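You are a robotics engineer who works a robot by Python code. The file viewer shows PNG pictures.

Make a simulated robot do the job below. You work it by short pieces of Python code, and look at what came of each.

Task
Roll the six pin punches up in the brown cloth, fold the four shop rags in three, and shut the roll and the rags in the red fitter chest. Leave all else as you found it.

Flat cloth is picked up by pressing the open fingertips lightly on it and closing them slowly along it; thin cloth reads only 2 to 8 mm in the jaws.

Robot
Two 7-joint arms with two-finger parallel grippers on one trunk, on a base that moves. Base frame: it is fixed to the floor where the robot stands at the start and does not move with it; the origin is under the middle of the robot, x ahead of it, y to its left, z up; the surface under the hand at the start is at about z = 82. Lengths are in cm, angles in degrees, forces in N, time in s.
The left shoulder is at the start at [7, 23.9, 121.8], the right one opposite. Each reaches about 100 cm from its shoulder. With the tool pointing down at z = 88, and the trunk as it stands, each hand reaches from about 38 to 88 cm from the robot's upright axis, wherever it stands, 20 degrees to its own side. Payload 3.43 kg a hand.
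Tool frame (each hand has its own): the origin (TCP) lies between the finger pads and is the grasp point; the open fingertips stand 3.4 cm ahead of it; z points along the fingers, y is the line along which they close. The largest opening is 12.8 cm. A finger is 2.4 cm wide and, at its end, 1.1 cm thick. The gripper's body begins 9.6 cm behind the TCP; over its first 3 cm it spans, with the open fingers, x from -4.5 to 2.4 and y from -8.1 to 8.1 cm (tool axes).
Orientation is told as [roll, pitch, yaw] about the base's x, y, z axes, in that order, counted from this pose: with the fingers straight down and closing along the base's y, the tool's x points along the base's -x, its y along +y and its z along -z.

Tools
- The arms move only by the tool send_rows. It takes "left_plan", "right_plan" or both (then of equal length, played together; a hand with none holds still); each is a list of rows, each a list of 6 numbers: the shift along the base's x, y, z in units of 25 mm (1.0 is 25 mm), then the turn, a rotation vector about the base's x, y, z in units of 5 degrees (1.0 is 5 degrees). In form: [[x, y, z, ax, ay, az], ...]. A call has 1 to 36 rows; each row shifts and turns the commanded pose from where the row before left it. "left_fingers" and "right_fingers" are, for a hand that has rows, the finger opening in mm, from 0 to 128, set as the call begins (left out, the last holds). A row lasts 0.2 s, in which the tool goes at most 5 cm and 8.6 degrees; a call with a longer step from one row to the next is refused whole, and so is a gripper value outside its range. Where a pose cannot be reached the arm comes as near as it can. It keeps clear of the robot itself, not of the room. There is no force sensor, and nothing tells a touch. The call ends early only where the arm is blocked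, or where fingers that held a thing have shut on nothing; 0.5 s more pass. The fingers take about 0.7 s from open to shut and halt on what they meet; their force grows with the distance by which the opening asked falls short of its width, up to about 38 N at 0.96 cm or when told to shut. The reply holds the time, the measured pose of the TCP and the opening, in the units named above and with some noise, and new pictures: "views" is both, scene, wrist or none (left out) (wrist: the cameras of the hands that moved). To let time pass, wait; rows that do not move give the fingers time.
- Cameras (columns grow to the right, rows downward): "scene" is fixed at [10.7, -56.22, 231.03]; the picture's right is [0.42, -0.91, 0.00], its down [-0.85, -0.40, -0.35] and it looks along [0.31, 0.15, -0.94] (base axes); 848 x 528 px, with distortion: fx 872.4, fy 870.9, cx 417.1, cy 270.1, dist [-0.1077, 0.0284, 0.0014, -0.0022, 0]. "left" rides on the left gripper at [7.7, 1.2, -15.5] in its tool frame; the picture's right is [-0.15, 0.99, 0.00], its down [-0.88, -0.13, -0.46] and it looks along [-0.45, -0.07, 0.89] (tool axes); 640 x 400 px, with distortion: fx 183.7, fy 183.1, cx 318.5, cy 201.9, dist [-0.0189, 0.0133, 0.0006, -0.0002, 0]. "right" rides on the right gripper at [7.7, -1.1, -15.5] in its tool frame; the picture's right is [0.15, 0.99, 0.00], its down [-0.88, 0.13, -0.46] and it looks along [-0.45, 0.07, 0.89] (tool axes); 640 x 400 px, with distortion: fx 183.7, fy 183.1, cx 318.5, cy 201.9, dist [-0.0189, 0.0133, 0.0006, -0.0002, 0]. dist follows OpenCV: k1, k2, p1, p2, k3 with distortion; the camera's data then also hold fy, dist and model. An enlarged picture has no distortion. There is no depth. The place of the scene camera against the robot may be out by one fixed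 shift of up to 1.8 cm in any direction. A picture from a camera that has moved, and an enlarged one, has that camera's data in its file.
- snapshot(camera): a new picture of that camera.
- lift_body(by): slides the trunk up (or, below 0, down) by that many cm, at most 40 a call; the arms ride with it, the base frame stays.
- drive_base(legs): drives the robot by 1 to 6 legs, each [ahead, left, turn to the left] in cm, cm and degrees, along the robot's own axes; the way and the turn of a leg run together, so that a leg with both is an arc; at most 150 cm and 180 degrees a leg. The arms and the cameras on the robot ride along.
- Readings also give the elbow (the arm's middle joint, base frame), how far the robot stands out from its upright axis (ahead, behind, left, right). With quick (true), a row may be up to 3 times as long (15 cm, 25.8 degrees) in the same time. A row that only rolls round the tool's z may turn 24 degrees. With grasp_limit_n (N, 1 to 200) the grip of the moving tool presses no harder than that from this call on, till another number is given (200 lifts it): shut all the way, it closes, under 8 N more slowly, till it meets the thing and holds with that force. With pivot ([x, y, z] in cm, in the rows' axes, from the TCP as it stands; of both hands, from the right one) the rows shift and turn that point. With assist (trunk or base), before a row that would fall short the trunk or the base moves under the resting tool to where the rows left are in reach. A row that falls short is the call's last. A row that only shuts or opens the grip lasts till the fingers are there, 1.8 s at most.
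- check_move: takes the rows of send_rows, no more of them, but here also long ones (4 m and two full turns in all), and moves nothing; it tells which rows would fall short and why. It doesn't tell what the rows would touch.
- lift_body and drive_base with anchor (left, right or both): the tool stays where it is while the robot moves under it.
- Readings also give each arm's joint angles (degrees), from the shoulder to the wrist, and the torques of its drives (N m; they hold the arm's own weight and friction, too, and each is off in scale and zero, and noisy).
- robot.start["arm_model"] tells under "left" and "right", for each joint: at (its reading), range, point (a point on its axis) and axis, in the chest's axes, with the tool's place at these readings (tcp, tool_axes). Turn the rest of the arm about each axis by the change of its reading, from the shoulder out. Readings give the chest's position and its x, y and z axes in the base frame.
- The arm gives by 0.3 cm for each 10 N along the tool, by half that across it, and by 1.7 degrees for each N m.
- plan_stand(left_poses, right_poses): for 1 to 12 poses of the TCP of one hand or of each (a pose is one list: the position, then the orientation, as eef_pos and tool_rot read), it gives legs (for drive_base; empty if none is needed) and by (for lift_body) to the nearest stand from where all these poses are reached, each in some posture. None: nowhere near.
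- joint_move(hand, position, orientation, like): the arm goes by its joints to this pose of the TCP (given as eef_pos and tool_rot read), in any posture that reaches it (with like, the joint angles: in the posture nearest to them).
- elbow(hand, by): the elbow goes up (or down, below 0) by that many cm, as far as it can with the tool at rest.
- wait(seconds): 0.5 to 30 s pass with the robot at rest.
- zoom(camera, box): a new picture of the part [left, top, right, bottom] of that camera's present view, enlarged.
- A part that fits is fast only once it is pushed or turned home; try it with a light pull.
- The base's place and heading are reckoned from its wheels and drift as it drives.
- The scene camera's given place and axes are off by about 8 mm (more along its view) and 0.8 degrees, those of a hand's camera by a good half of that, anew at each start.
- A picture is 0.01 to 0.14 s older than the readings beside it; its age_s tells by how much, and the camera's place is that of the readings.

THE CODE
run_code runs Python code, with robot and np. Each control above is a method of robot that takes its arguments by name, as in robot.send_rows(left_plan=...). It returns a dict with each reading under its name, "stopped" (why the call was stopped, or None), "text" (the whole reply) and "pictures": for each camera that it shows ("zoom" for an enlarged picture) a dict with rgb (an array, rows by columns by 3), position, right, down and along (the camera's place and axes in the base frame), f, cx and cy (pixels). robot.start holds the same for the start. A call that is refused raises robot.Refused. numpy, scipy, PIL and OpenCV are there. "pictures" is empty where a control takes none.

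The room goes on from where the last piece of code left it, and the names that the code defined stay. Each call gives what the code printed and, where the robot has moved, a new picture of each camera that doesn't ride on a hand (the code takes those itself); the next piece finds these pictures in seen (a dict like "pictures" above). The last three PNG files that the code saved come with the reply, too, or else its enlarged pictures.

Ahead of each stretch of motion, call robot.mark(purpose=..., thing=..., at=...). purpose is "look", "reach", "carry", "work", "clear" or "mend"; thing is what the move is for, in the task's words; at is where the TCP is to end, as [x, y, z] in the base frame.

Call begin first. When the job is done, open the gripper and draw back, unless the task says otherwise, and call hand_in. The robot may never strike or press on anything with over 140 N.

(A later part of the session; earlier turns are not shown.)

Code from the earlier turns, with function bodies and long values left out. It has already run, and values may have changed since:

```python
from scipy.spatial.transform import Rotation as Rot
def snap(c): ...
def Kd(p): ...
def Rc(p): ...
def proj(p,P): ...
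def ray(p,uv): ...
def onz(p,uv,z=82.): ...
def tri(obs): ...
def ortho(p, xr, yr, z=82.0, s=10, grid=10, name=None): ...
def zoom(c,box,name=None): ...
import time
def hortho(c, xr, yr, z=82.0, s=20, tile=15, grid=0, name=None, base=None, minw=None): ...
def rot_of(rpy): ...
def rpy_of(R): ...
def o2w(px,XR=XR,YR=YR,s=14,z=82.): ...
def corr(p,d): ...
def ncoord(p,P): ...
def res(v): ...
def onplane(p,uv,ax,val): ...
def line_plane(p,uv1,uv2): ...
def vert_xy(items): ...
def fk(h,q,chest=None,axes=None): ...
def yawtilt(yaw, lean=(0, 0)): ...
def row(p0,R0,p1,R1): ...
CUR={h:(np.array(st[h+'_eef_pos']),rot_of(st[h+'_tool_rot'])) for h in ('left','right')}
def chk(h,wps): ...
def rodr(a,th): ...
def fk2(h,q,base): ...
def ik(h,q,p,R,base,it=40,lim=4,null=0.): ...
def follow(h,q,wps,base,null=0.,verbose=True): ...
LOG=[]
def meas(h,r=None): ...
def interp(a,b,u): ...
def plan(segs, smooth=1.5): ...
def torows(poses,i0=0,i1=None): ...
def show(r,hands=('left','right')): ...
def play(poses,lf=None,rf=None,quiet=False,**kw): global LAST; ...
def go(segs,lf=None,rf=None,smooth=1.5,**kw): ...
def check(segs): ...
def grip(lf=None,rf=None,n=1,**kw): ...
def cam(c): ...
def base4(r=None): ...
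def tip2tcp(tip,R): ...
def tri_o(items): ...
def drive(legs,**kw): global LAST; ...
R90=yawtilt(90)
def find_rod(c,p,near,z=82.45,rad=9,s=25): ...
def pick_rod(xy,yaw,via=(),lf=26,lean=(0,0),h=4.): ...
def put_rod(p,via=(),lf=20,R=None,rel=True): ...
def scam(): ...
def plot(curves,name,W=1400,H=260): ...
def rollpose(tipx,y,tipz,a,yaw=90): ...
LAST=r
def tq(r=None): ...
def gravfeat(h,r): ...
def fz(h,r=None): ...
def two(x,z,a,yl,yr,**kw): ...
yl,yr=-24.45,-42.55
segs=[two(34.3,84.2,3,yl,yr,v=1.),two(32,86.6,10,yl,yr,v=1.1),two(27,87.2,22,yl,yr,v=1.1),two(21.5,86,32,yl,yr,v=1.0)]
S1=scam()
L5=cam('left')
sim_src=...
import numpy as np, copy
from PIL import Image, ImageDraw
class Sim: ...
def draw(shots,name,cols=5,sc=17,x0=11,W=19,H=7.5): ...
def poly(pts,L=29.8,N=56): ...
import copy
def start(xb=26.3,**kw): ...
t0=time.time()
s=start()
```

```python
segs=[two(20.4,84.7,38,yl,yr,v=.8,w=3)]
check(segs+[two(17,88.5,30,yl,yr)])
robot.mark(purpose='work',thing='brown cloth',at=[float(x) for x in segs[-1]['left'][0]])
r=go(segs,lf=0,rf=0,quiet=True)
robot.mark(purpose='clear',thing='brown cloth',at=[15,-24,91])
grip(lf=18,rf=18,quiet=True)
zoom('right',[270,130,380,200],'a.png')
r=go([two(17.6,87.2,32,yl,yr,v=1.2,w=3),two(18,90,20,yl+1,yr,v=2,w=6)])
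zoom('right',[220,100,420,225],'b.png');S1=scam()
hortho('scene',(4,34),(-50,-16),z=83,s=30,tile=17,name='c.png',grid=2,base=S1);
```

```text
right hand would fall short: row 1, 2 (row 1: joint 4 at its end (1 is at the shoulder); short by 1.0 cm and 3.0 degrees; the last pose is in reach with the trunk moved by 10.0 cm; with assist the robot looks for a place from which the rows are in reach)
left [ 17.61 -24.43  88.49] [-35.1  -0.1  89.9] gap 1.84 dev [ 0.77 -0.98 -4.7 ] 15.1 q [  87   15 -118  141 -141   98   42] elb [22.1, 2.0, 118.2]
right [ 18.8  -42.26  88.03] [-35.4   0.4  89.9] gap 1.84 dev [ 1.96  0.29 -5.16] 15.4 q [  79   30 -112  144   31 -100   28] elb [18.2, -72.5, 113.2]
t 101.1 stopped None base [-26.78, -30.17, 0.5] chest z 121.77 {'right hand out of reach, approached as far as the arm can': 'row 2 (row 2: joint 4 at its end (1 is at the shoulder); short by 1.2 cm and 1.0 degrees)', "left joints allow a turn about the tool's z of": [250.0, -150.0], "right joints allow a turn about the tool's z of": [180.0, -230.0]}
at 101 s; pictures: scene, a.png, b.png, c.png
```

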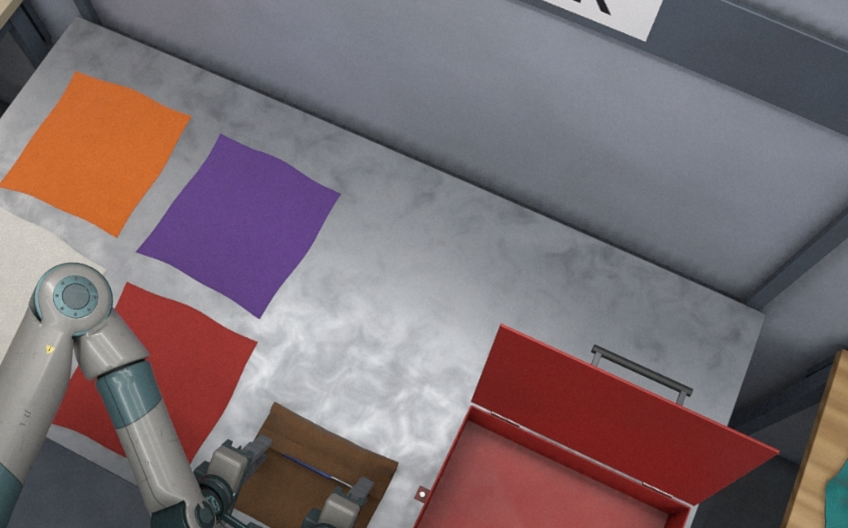

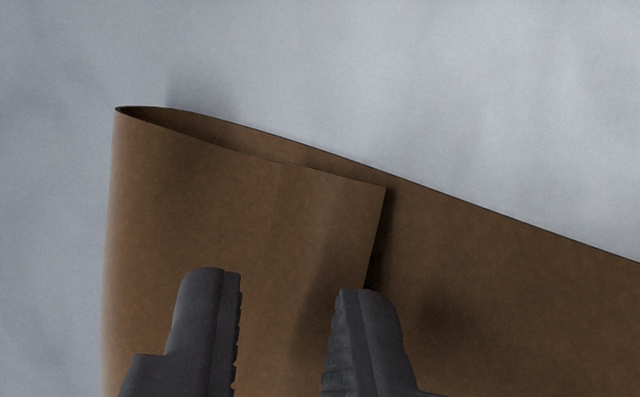

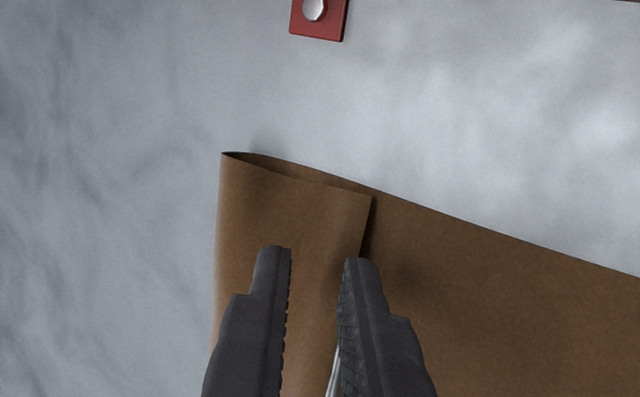

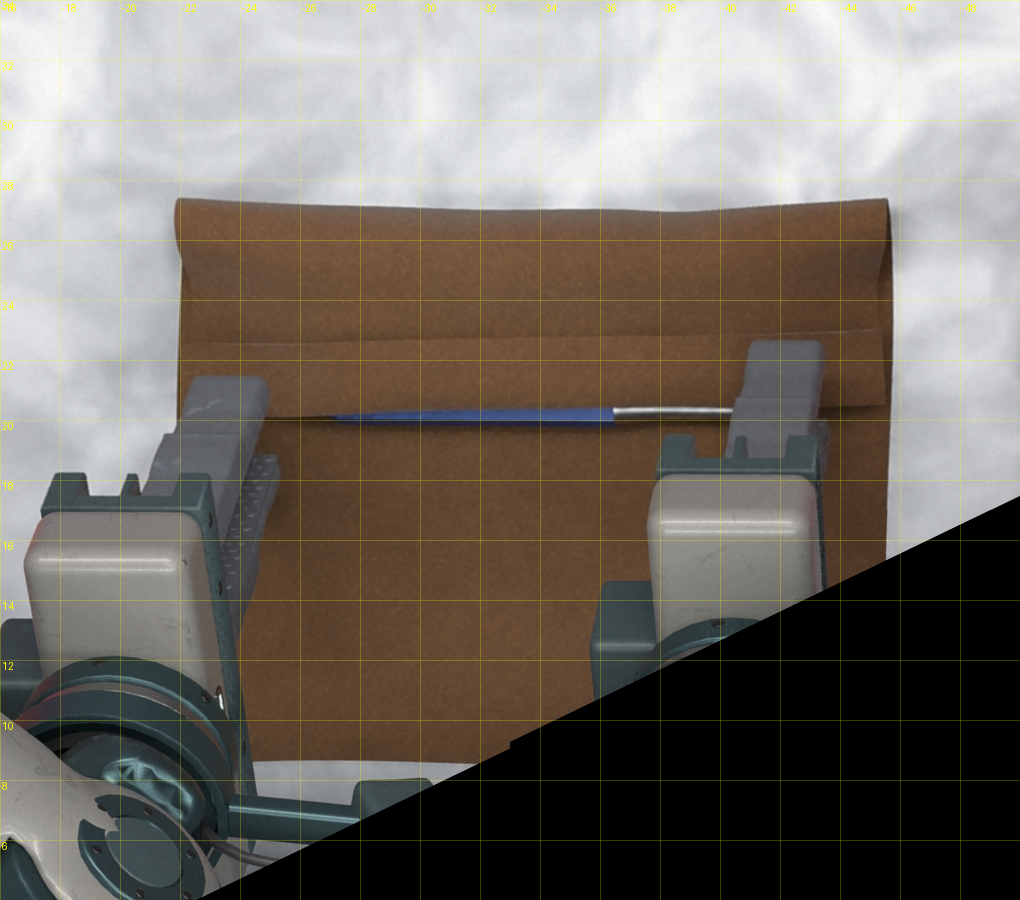

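```python
def play(poses,lf=None,rf=None,quiet=False,**kw):
    global LAST
    N=len(next(iter(poses.values())))
    for i0 in range(0,N,36):
        a=torows(poses,i0,i0+36)
        if not kw.get('assist') and any(abs(np.array(v)).max()>1e-6 for v in a.values()):
            c=robot.check_move(**a)
            if 'every row is in reach' not in c['text']: raise RuntimeError('NOT SENT: '+c['text'])
        if lf is not None: a['left_fingers']=float(lf)
        if rf is not None: a['right_fingers']=float(rf)
        r=robot.send_rows(**a,**kw); LAST=r; LOG.append({k:v for k,v in r.items() if k!='pictures'})
        for h in poses: CUR[h]=poses[h][min(i0+35,N-1)]
        if r['stopped'] or any('out of reach' in k for k in r):
            show(r,list(poses))
            for h in poses: CUR[h]=meas(h)
            raise RuntimeError('stopped: '+str(r['stopped']))
    if not quiet: show(r,list(poses))
    return r
def show(r,hands=('left','right')):
    for h in hands:
        p,R=meas(h,r)
        print(h,p,np.array(r[h+'_tool_rot']),'gap',r[h+'_finger_gap'],'dev',p-CUR[h][0],'%.1f'%np.degrees(np.linalg.norm(Rot.from_matrix(R@CUR[h][1].T).as_rotvec())),'q',np.round(r[h+'_joint angles']).astype(int),'Fz %.1f'%(fz(h,r)-(2 if h=='right' else 0)))
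    print('t',r['time_s'],'stopped',r['stopped'],'base',r['robot x, y, heading'],'chest z',r['chest position'][2],{k:v for k,v in r.items() if k not in robot.start and 'allow' not in k})
for h in CUR: CUR[h]=meas(h)
R0_=yawtilt(0)
robot.mark(purpose='reach',thing='brown cloth',at=[21.6,-33.3,87])
go([dict(left=((19,-24.4,92),yawtilt(80,(20,0))),right=((21,-43,93),yawtilt(90,(18,0))),v=2.5),dict(left=((20,-27,93),yawtilt(50,(8,0))),right=((23,-51,98.5),R90)),dict(left=((21.5,-33.3,91),R0_))],lf=30)
L6=cam('left')
Zl=zoom('left',[200,60,440,210],'a.png'); Zr=zoom('right',[220,100,420,225],'b.png')
```

```text
left [ 21.42 -33.45  90.92] [-0.1  0.   0.2] gap 3.04 dev [-0.08 -0.15 -0.08] 0.2 q [  98   10 -111  111  -89   69  -81] Fz -0.6
right [ 23.07 -51.12  98.44] [ 0.2 -0.1 90.1] gap 1.84 dev [ 0.07 -0.12 -0.06] 0.2 q [ 96  47 -97 124  92 -85 -13] Fz 2.9
t 105.2 stopped None base [-26.78, -30.17, 0.5] chest z 121.65 {}
at 105 s; pictures: scene, a.png, b.png
```

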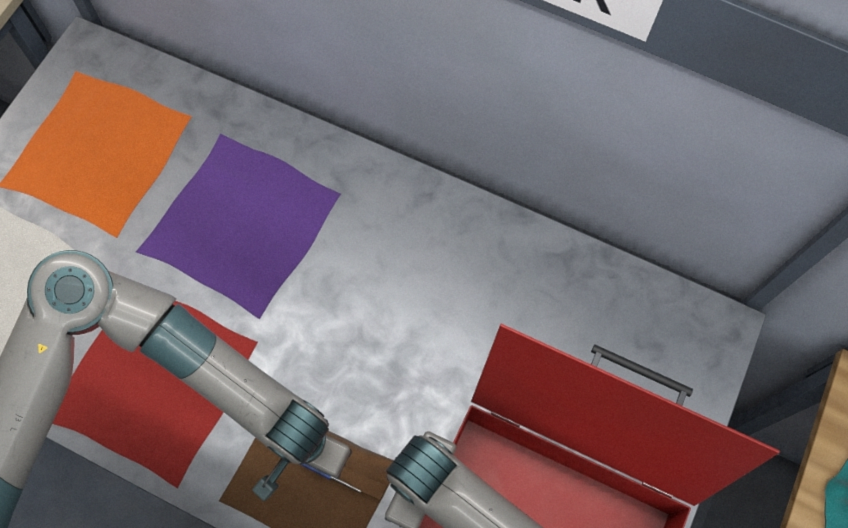

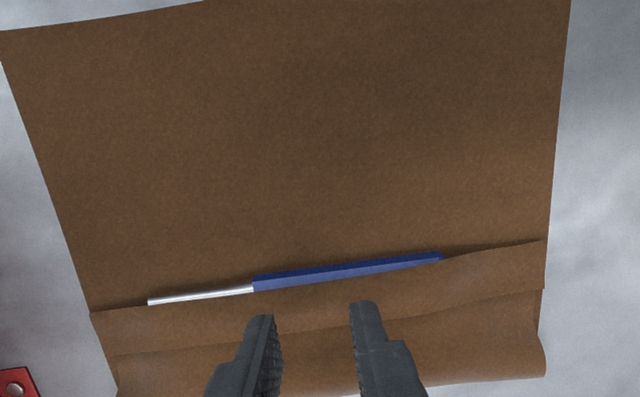

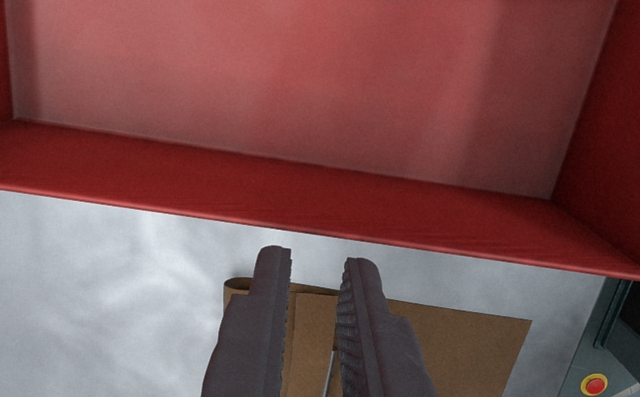

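```python
hortho('left',(16,30),(-47,-20),z=83.5,s=50,tile=14,name='a.png',grid=1,base=L6)
zoom('left',[345,125,425,215],'b.png'); zoom('right',[275,170,385,225],'c.png');
```

```text
at 105 s; pictures: a.png, b.png, c.png
```

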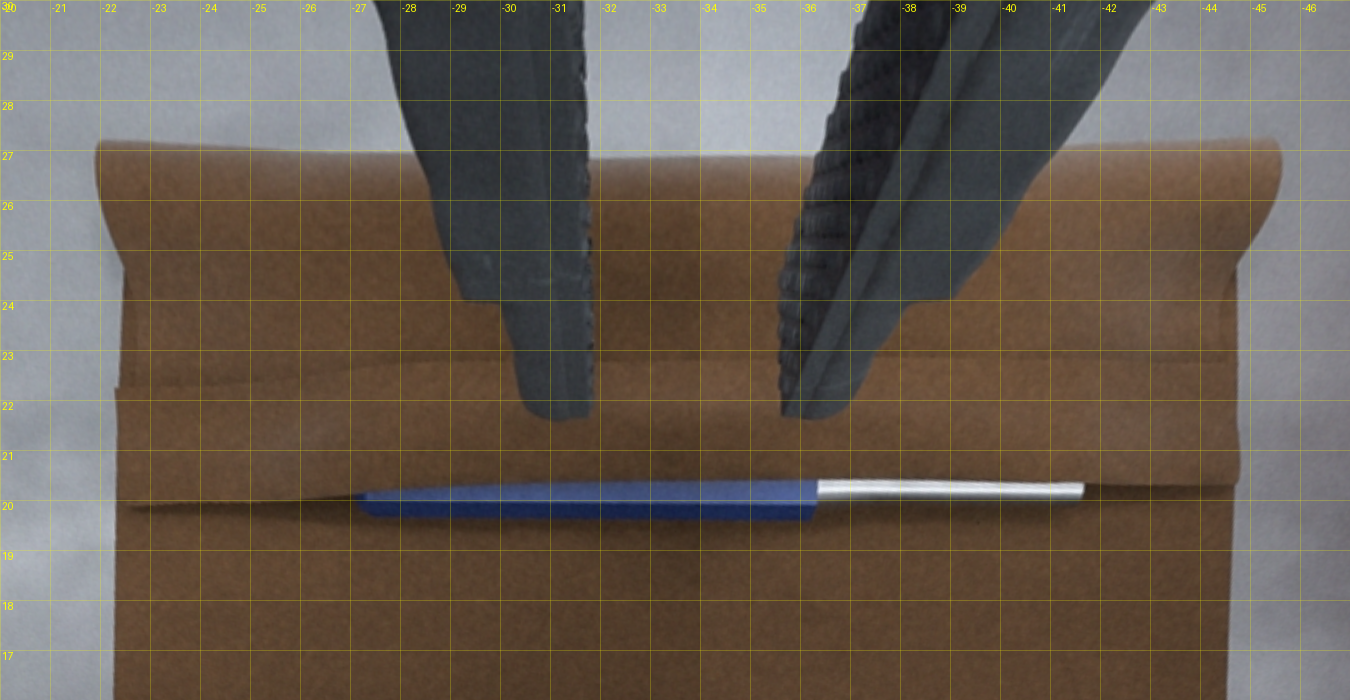

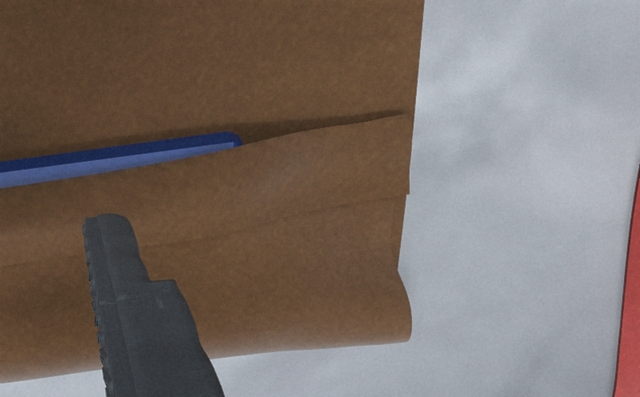

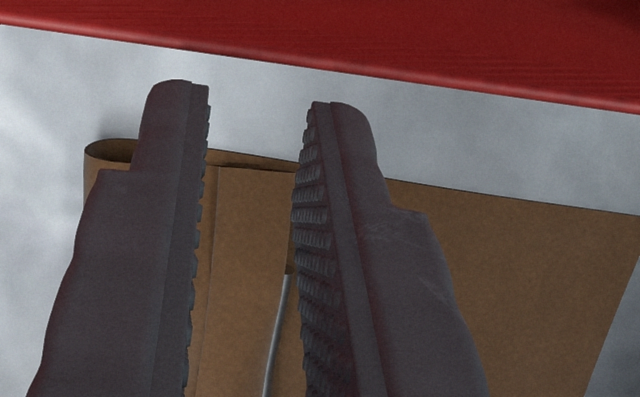

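```python
g=np.array([21.75,-33.15,87.05])
robot.mark(purpose='reach',thing='brown cloth',at=[float(x) for x in g])
r=go([dict(left=(g+[0,0,.8],R0_),v=1.8),dict(left=(g,R0_),v=.5)])
zoom('left',[240,100,400,200],'a.png');
```

```text
left [ 21.66 -33.22  87.07] [-0.1  0.   0.3] gap 3.04 dev [-0.09 -0.07  0.02] 0.3 q [  95   10 -113  109  -93   67  -81] Fz 1.8
t 106.5 stopped None base [-26.78, -30.17, 0.5] chest z 121.65 {}
at 107 s; pictures: scene, a.png
```

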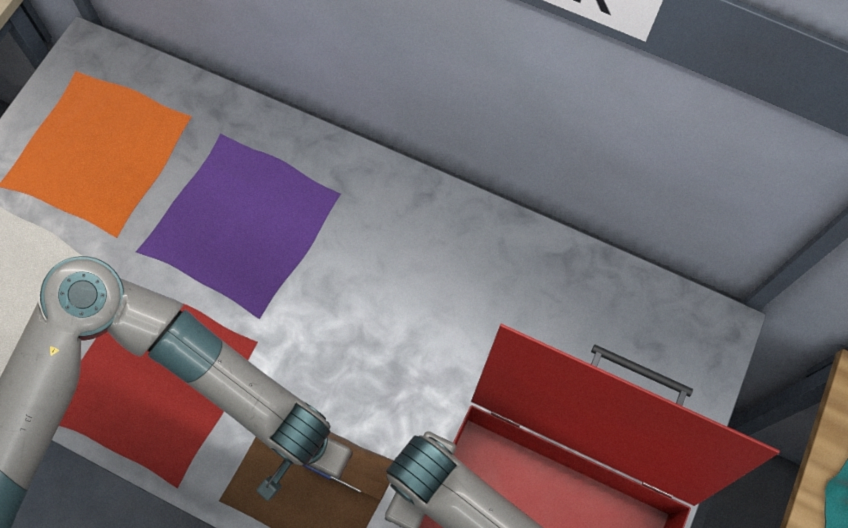

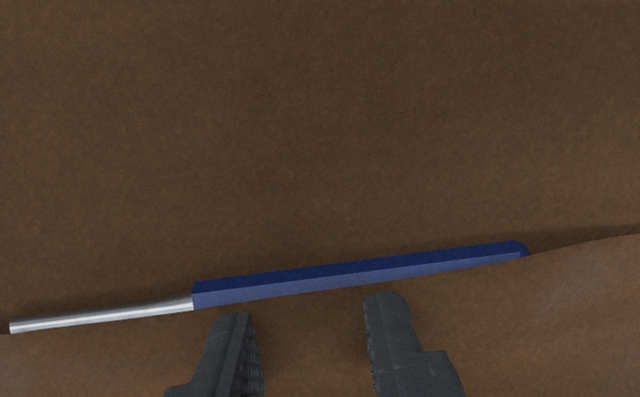

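```python
robot.mark(purpose='work',thing='brown cloth',at=[float(x) for x in g])
r=grip(lf=0,grasp_limit_n=7)
zoom('left',[240,120,400,220],'a.png');zoom('left',[190,80,450,242],'b.png');
```

```text
left [ 21.67 -33.24  87.05] [-0.1  0.   0.2] gap 0.65 dev [-0.08 -0.09  0.  ] 0.2 q [  95   10 -113  109  -93   67  -81] Fz 2.3
t 108.3 stopped None base [-26.78, -30.17, 0.5] chest z 121.65 {}
at 108 s; pictures: scene, a.png, b.png
```

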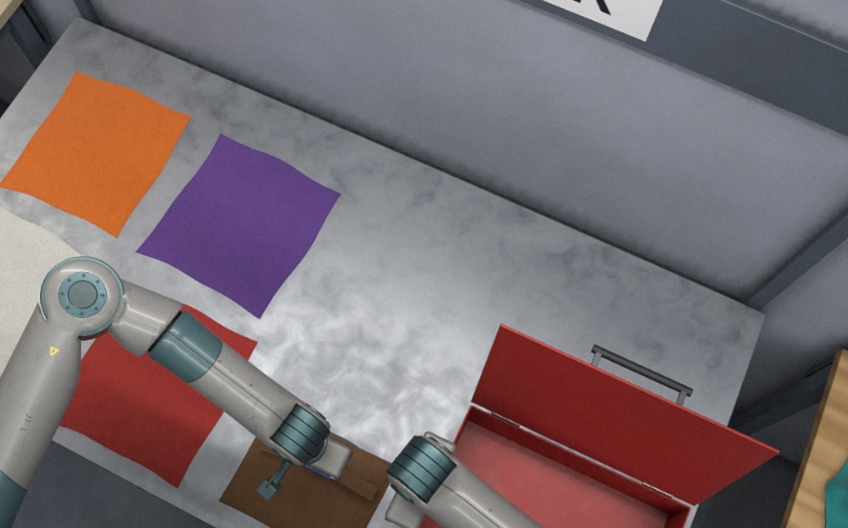

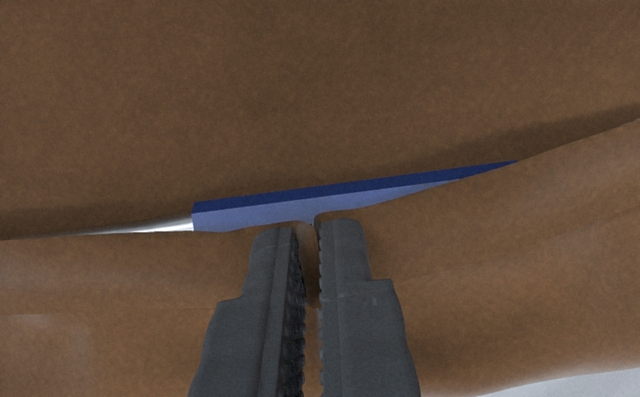

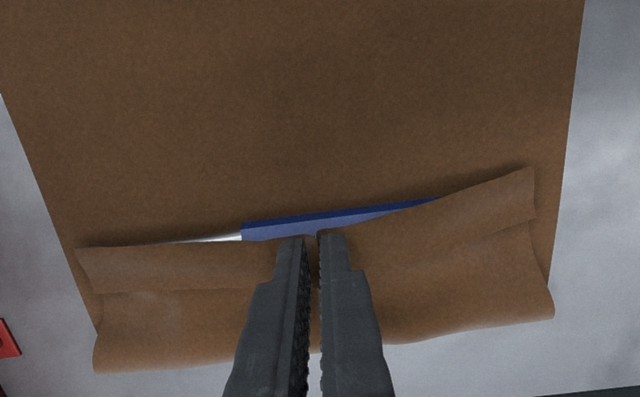

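```python
g2=np.array([18.5,-33.15,87.25])
robot.mark(purpose='work',thing='brown cloth',at=[float(x) for x in g2])
r=go([dict(left=(g+[-.3,0,1.2],R0_),v=.7),dict(left=(g2+[.3,0,.9],R0_),v=.6),dict(left=(g2,R0_),v=.6)],lf=0,grasp_limit_n=15)
zoom('left',[190,80,450,242],'b.png');S1=scam()
hortho('scene',(10,30),(-48,-18),z=83,s=30,tile=17,name='c.png',grid=2,base=S1);
```

```text
left [ 18.43 -33.26  87.26] [-0.1  0.   0.2] gap 0.63 dev [-0.07 -0.11  0.01] 0.2 q [  95    9 -113  114  -95   68  -75] Fz 2.1
t 110.7 stopped None base [-26.78, -30.17, 0.5] chest z 121.65 {}
at 111 s; pictures: scene, b.png, c.png
```

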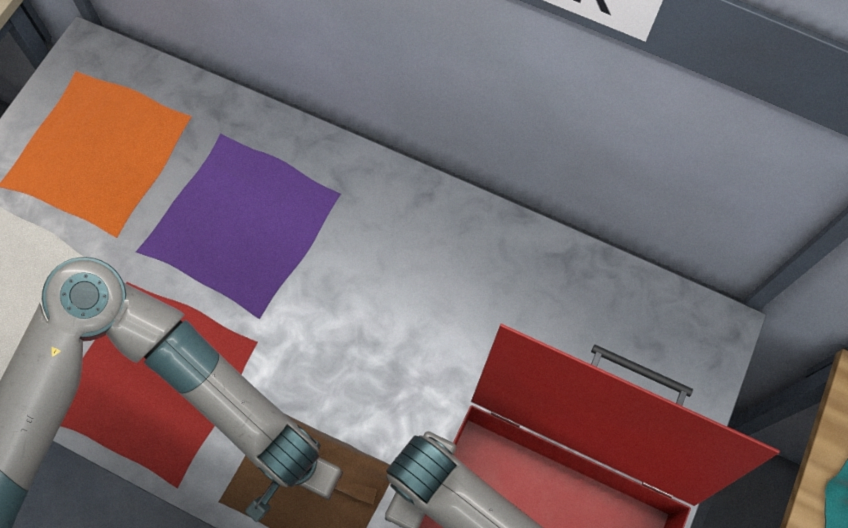

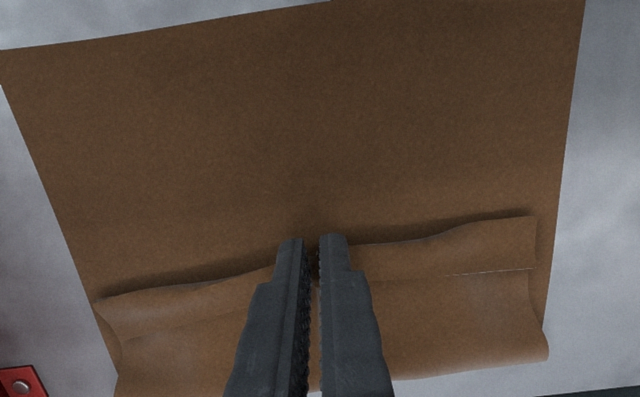

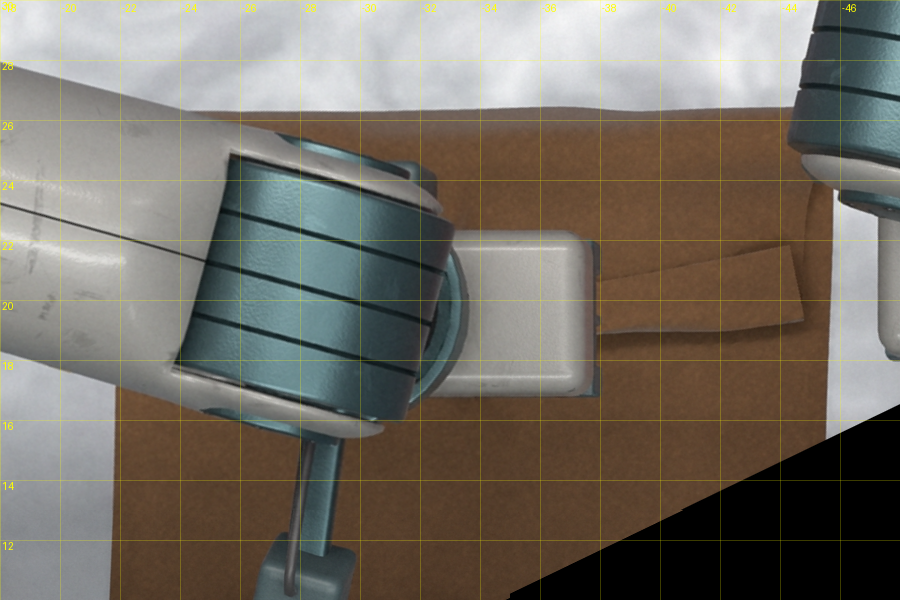

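```python
L7=cam('left')
zoom('left',[265,150,375,218],'a.png')
hortho('left',(12,28),(-47,-20),z=83.,s=45,tile=14,name='b.png',grid=1,base=L7);zoom('right',[275,170,385,240],'c.png');
```

```text
at 111 s; pictures: a.png, b.png, c.png
```

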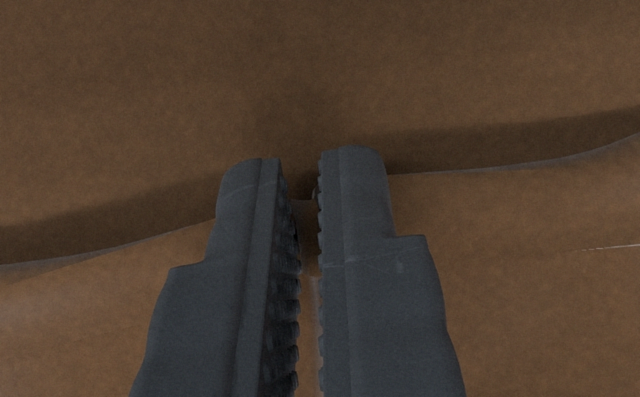

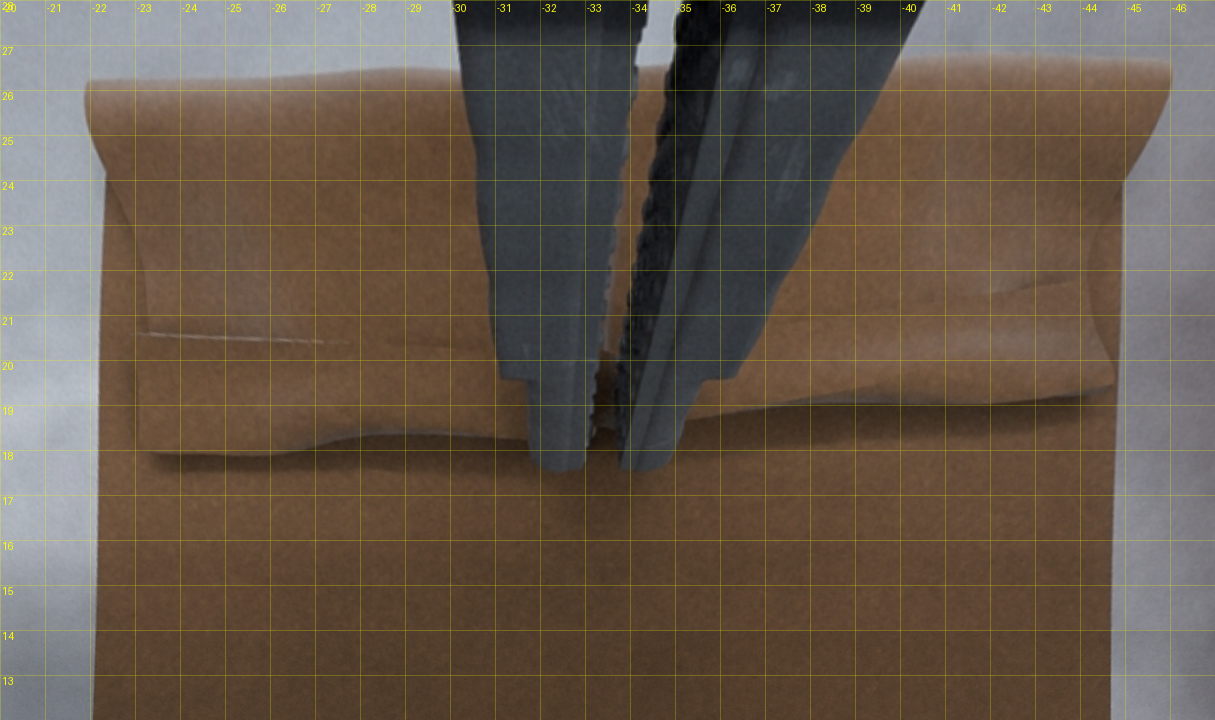

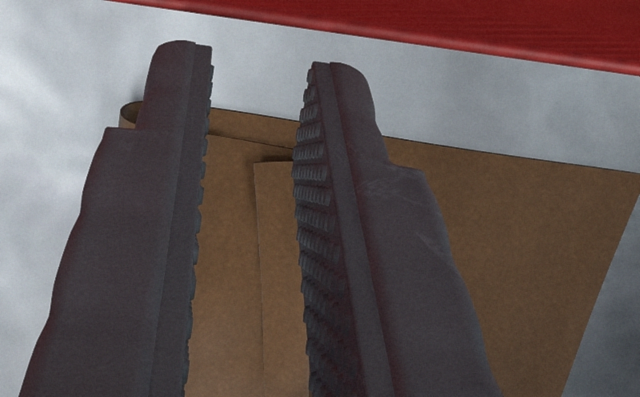

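```python
src=sim_src.replace("elif t==(1,3): M[i,j]=.3","elif t in((1,3),(2,3)): M[i,j]=.4")
src=src.replace("tg=n[:,::-1]*[-1,1]; rel=V[I]","gnd=s.typ[A]==3; n[gnd]=(0,1); ds[gnd]=P[I[gnd],1]; tg=n[:,::-1]*[-1,1]; rel=V[I]")
src=src.replace("Fr[:,1]-=.93","Fr[:,1]-=.93; Fr[:,1]+=getattr(s,'kick',0)*(s.r[:,1]<1.15)*max(0,s.f[0,0]-3)")
exec(src)
def start2(**kw):
    xb=25.4
    pts=[(18.95,.2),(19.0,1.1),(19.5,1.62),(24.4,2.8),(25.1,2.75),(26.1,1.3),(26.15,.6),(25.8,.15),(25.4,.07),(8.8,.07)]
    L=np.linalg.norm(np.diff(pts,axis=0),axis=1).sum()
    s=Sim(poly(pts,L=L,N=52),[(xb-1.39*i,.84) for i in range(5)]+[(xb-.7,2.04)],B=.005,**kw); s.move(.3); return s
def piv(c,a,g,d):  # bundle centre c, lean a, tips d beyond the centre
    a_=np.radians(a); return [c[0]+d*np.sin(a_),c[1]-d*np.cos(a_),a,g]
s=start2(); s.kick=np.array([0,.3,.5,.4,0,0]); s.lim=[10,10]
s.put(0,[22.6,4,0,8.4]); s.move(.4,[22.6,.3,0,8.4]); s.move(1.5,[24.6,.3,0,3.6],shots=4); s.kick=0
sg=copy.deepcopy(s); sg.shots=[]
def turn(s,k,c0,c1,a0,a1,g,d,T=1.2,n=6,sh=2):
    for i in range(1,n+1):
        u=i/n; a=a0+(a1-a0)*u; G=piv(np.array(c0)*(1-u)+np.array(c1)*u,a,g,d)
        a_=np.radians(abs(a)); G[1]=max(G[1],(g/2+.6)*np.sin(a_)+.25)
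        s.move(T/n,**{'g%d'%k:G},shots=int(i%(n//sh)==0))
turn(s,0,(24.6,2.),(22.6,2.),0,55,3.6,1.7,sh=3)
s1=copy.deepcopy(s)
G=s.g[0].copy(); G[3]=4.4; G[1]+=.3; s.move(.3,G); G[0]-=5*.82; G[1]+=5*.57; s.move(.8,G,shots=3); s.move(.6,shots=2)
draw(s.shots,'a.png',x0=12)
```

```text
at 111 s; pictures: a.png
```

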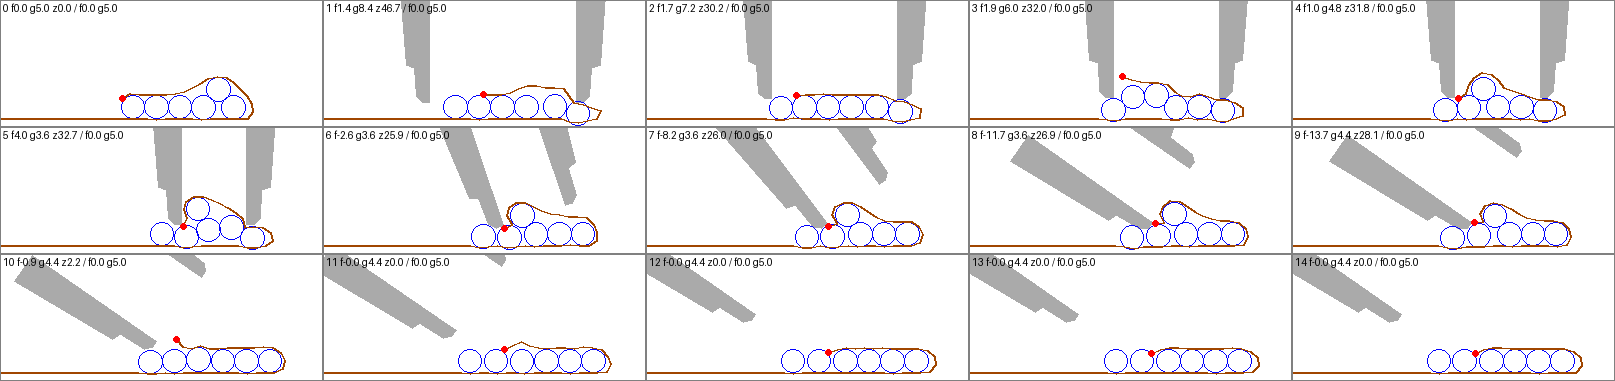

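```python
exec(src.replace("np.tanh(s.w*5)","np.clip(s.w*12,-1,1)"))
def start2(**kw):
    xb=25.4
    pts=[(18.95,.2),(19.0,1.1),(19.5,1.62),(24.4,2.8),(25.1,2.75),(26.1,1.3),(26.15,.6),(25.8,.15),(25.4,.07),(8.8,.07)]
    L=np.linalg.norm(np.diff(pts,axis=0),axis=1).sum()
    s=Sim(poly(pts,L=L,N=52),[(xb-1.39*i,.84) for i in range(5)]+[(xb-.7,2.04)],B=.005,**kw); return s
s=start2(mur=.09,mu_rr=.3); s.kick=np.array([0,.0,.4,.4,0,0]); s.lim=[10,10]
s.put(0,[22.5,.3,0,8.2]); s.move(.3); s.move(1.5,[24.6,.3,0,3.6],shots=4); s.kick=0
turn(s,0,(24.6,2.),(22.6,2.),0,55,3.6,1.7,sh=3)
s1=copy.deepcopy(s)
G=s.g[0].copy(); G[3]=4.4; G[1]+=.3; s.move(.3,G); G[0]-=5*.82; G[1]+=5*.57; s.move(.8,G,shots=3); s.move(.6,shots=2)
draw(s.shots,'a.png',x0=12)
```

```text
at 111 s; pictures: a.png
```

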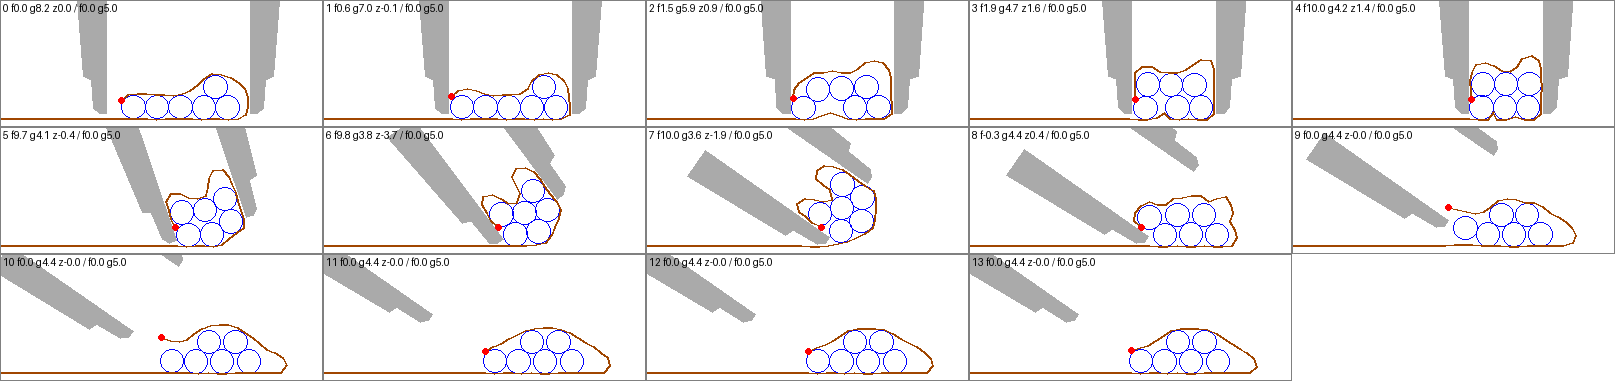

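```python
def approach(s,k,c,a,g,d,T=.5):
    G=piv(c,a,g,d); G[1]=max(G[1],(g/2+.6)*np.sin(np.radians(abs(a)))+.2); a_=np.radians(a); G0=list(G); G0[0]-=5*np.sin(a_); G0[1]+=5*np.cos(a_)
    s.put(k,G0); s.move(T,**{'g%d'%k:G}); return G
def release(s,k,dg=.8,T=.6):
    G=s.g[k].copy(); a_=np.radians(G[2]); G[3]+=dg; G[1]=max(G[1],(G[3]/2+.6)*abs(np.sin(a_))+.2); s.move(.25,**{'g%d'%k:G},shots=0); G[0]-=5*np.sin(a_); G[1]+=5*np.cos(a_); s.move(T,**{'g%d'%k:G}); s.put(k,[0,30,0,5])
def close(s,k,g,T=.5):
    G=s.g[k].copy(); G[3]=g; s.move(T,**{'g%d'%k:G})
s=copy.deepcopy(s1); s.shots=[]; s.lim=[8,8]
c=s.r.mean(0); print(c)
approach(s,1,c,-45,6.4,1.5); close(s,1,3.); release(s,0)
turn(s,1,c,(c[0]-3.3,2.3),-45,55,3.2,1.5,T=1.8,n=8,sh=4)
s2=copy.deepcopy(s)
release(s,1); s.move(.5)
for it in range(2):
    c=s.r.mean(0); print(c); c[1]=2.
    approach(s,1,c,-40,6.6,1.5); close(s,1,3.2); turn(s,1,c,(c[0]-3.5,2.3),-40,55,3.2,1.5,T=1.6,n=8,sh=2); release(s,1)
draw(s.shots,'a.png',x0=8)
```

```text
[23.7   2.27]
[20.3   0.81]
[18.26  0.81]
at 111 s; pictures: a.png
```

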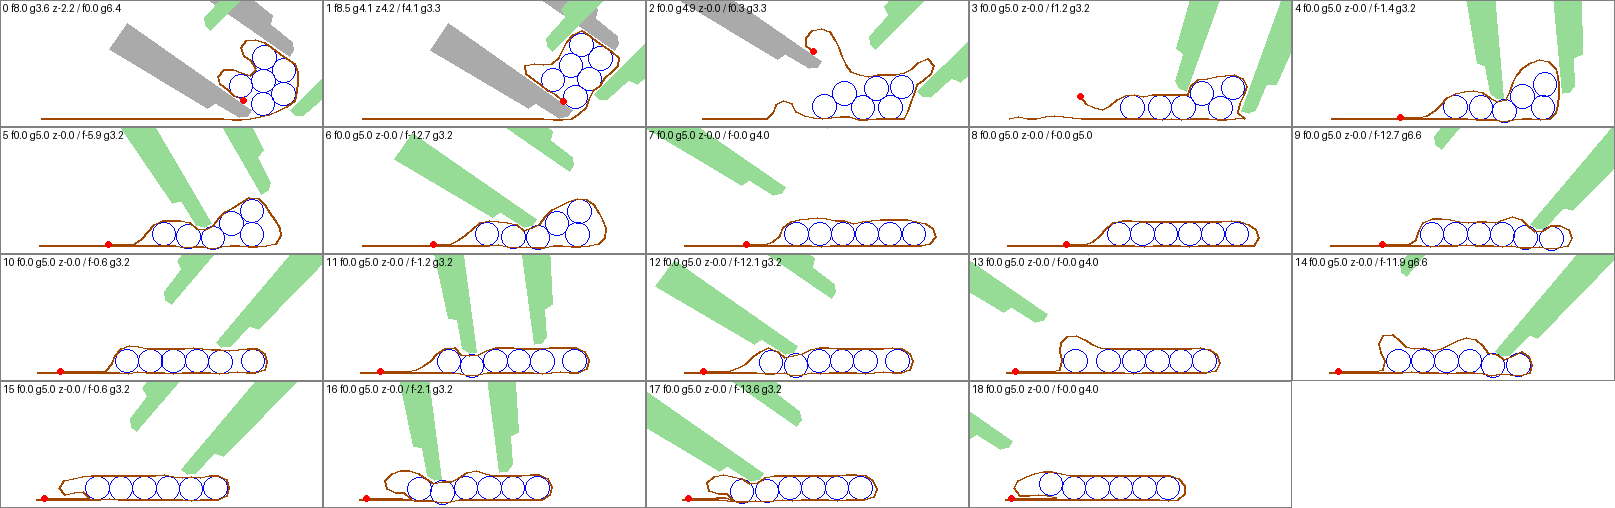

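```python
g3=np.array([16.5,-33.15,87.25])
robot.mark(purpose='mend',thing='brown cloth',at=[float(x) for x in g3])
r=go([dict(left=(g2,R0_),n=2),dict(left=(g3,R0_),v=.4)],lf=0,grasp_limit_n=2)
L7=cam('left')
zoom('left',[255,150,385,231],'a.png')
hortho('left',(12,28),(-47,-20),z=83.,s=45,tile=14,name='b.png',grid=1,base=L7);
```

```text
left [ 16.47 -33.25  87.15] [-0.1  0.   0.2] gap 0.63 dev [-0.03 -0.1  -0.1 ] 0.2 q [  95    8 -114  117  -97   67  -71] Fz -0.5
t 113.3 stopped None base [-26.78, -30.17, 0.5] chest z 121.87 {}
at 114 s; pictures: scene, a.png, b.png
```

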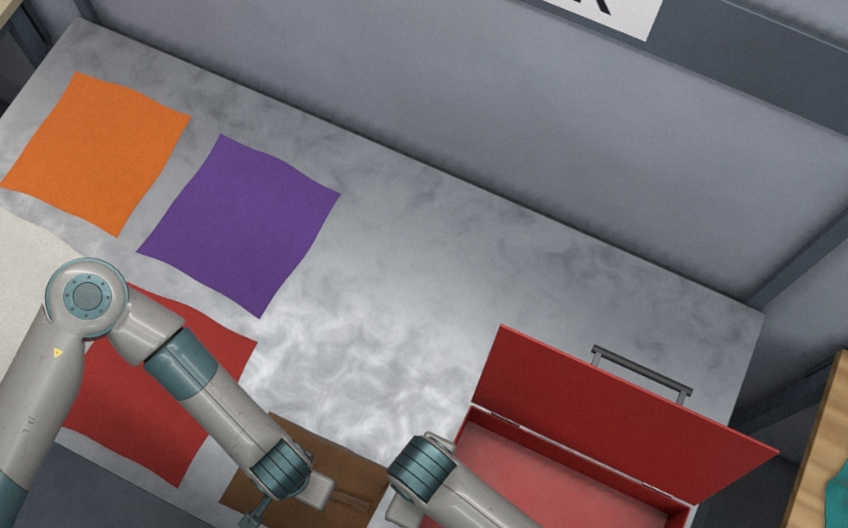

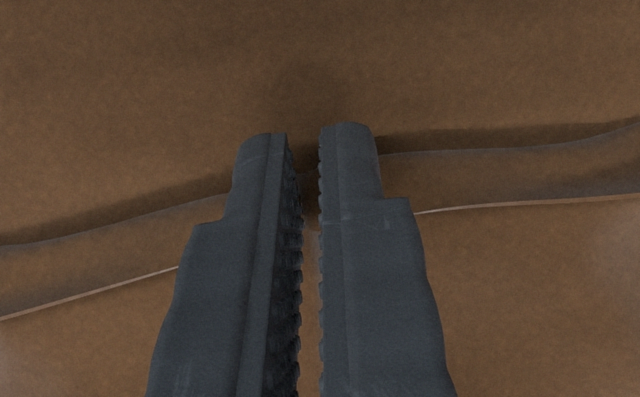

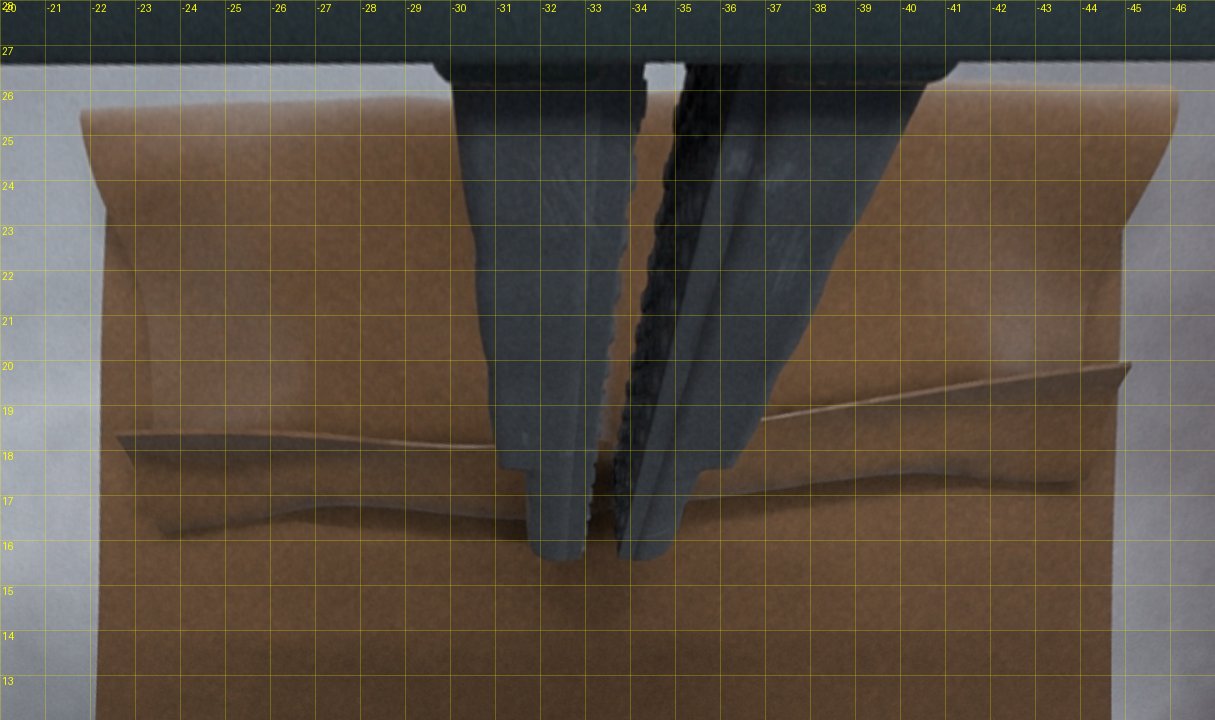

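```python
S1=scam()
hortho('scene',(6,30),(-48,-18),z=83,s=30,tile=17,name='a.png',grid=2,base=S1)
hortho('left',(4,16),(-47,-20),z=82.1,s=30,tile=14,name='b.png',grid=1,base=L7);zoom('right',[275,170,385,240],'c.png');
```

```text
at 114 s; pictures: a.png, b.png, c.png
```

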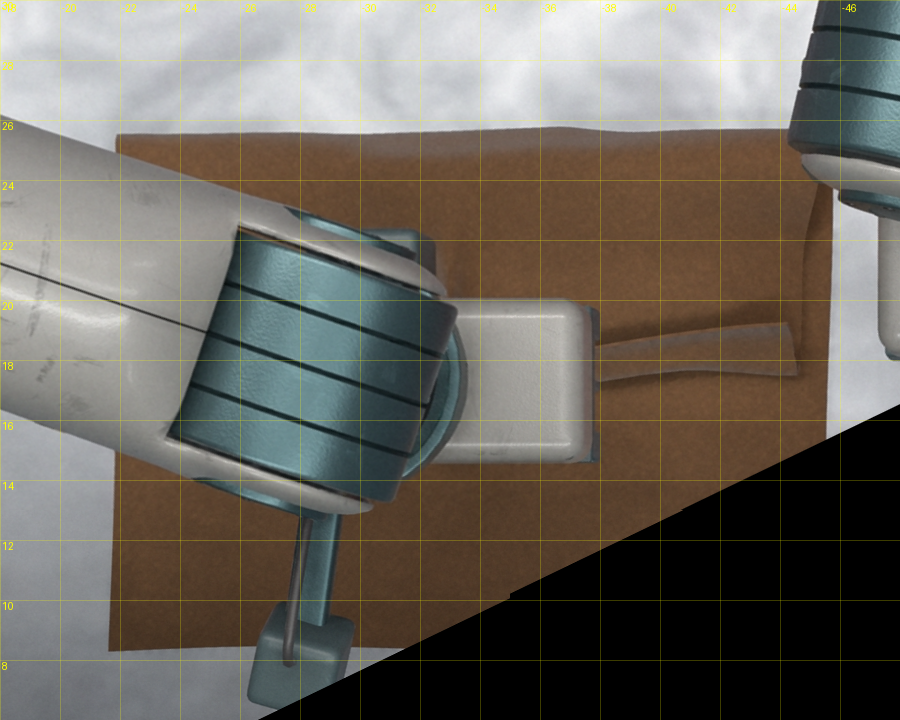

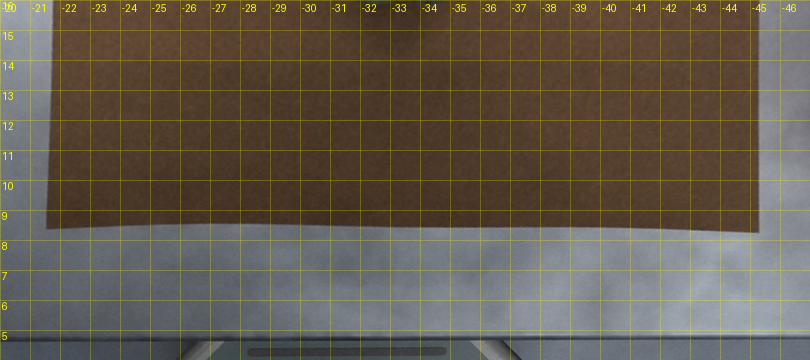

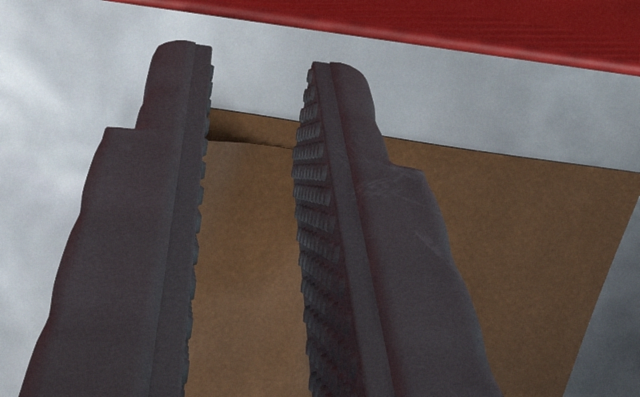

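```python
robot.mark(purpose='clear',thing='brown cloth',at=[16,-33.15,91])
grip(lf=24,quiet=True,grasp_limit_n=7)
r=go([dict(left=((14.8,-33.15,87.6),R0_),v=.8),dict(left=((15,-33.15,89.6),R0_),v=1.3),dict(left=((19,-33.15,91),R0_),v=2)],lf=24)
L7=cam('left')
zoom('left',[200,80,440,230],'a.png')
hortho('left',(10,28),(-47,-20),z=82.6,s=45,tile=14,name='b.png',grid=1,base=L7);
```

```text
left [ 18.9  -33.23  90.96] [0.  0.1 0.2] gap 2.43 dev [-0.1  -0.08 -0.04] 0.2 q [  98   10 -111  115  -91   69  -76] Fz 0.5
t 116.4 stopped None base [-26.78, -30.17, 0.5] chest z 121.87 {}
at 116 s; pictures: scene, a.png, b.png
```

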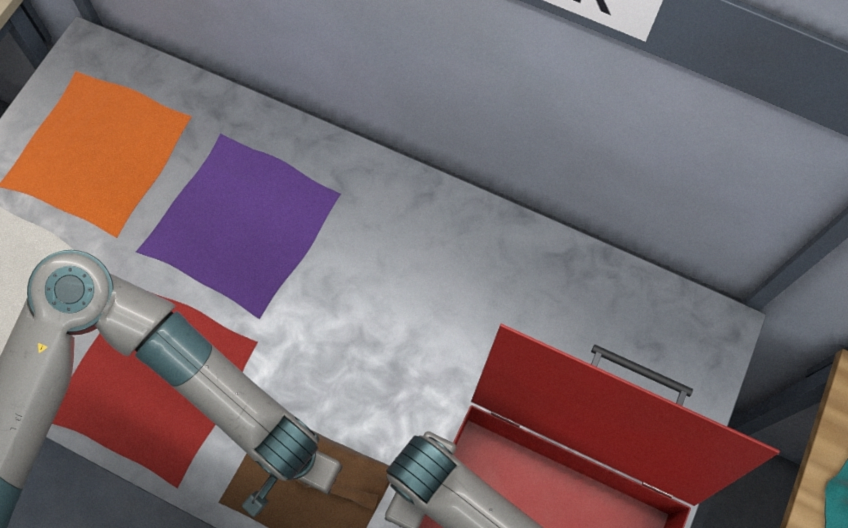

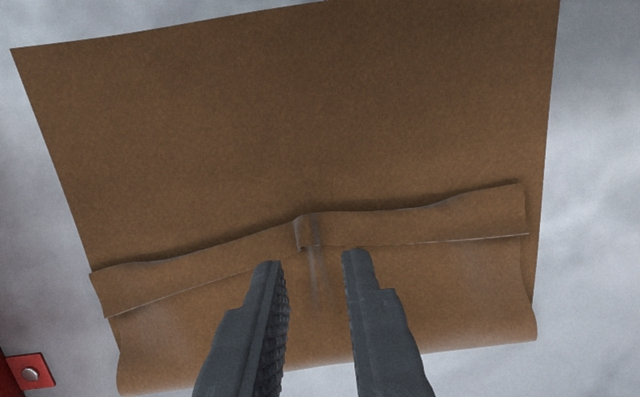

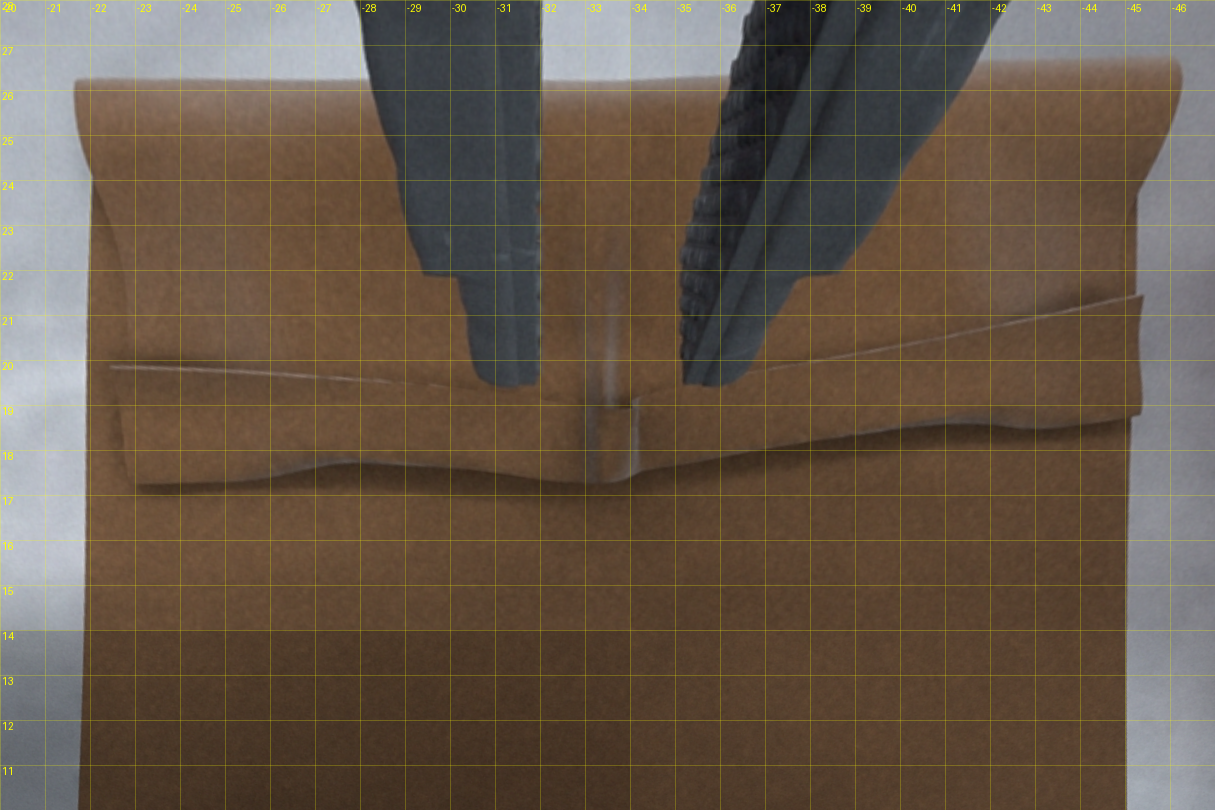

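```python
hemL7=dict(L=(28-367/45,-20-111/45,82.6),R=(28-295/45,-20-1143/45,82.6),Lf=(28-487/45,-20-133/45,82.6),Rf=(28-413/45,-20-1141/45,82.6))
robot.mark(purpose='mend',thing='brown cloth',at=[18.8,-23.6,86.2])
go([dict(left=((19,-26,91),yawtilt(60)),right=((22,-47,98),R90)),dict(left=((18.8,-23.6,89.5),R90),right=((20.2,-43.6,89.5),R90))],lf=32,rf=32)
L8=cam('left');R8=cam('right')
hortho('left',(14,26),(-34,-19),z=82.6,s=50,tile=15,name='a.png',grid=1,base=L8)
hortho('right',(14,26),(-48,-33),z=82.6,s=50,tile=15,name='b.png',grid=1,base=R8);
```

```text
left [ 18.7  -23.67  89.43] [ 0.2  0.  90.2] gap 3.22 dev [-0.1  -0.07 -0.07] 0.3 q [  97   23 -114  123  -96   69   10] Fz -1.7
right [ 20.27 -43.73  89.38] [ 0.3 -0.1 90.1] gap 3.24 dev [ 0.07 -0.13 -0.12] 0.3 q [  88   36 -102  125   81  -80    0] Fz 2.5
t 119.7 stopped None base [-26.78, -30.17, 0.5] chest z 121.73 {}
at 120 s; pictures: scene, a.png, b.png
```

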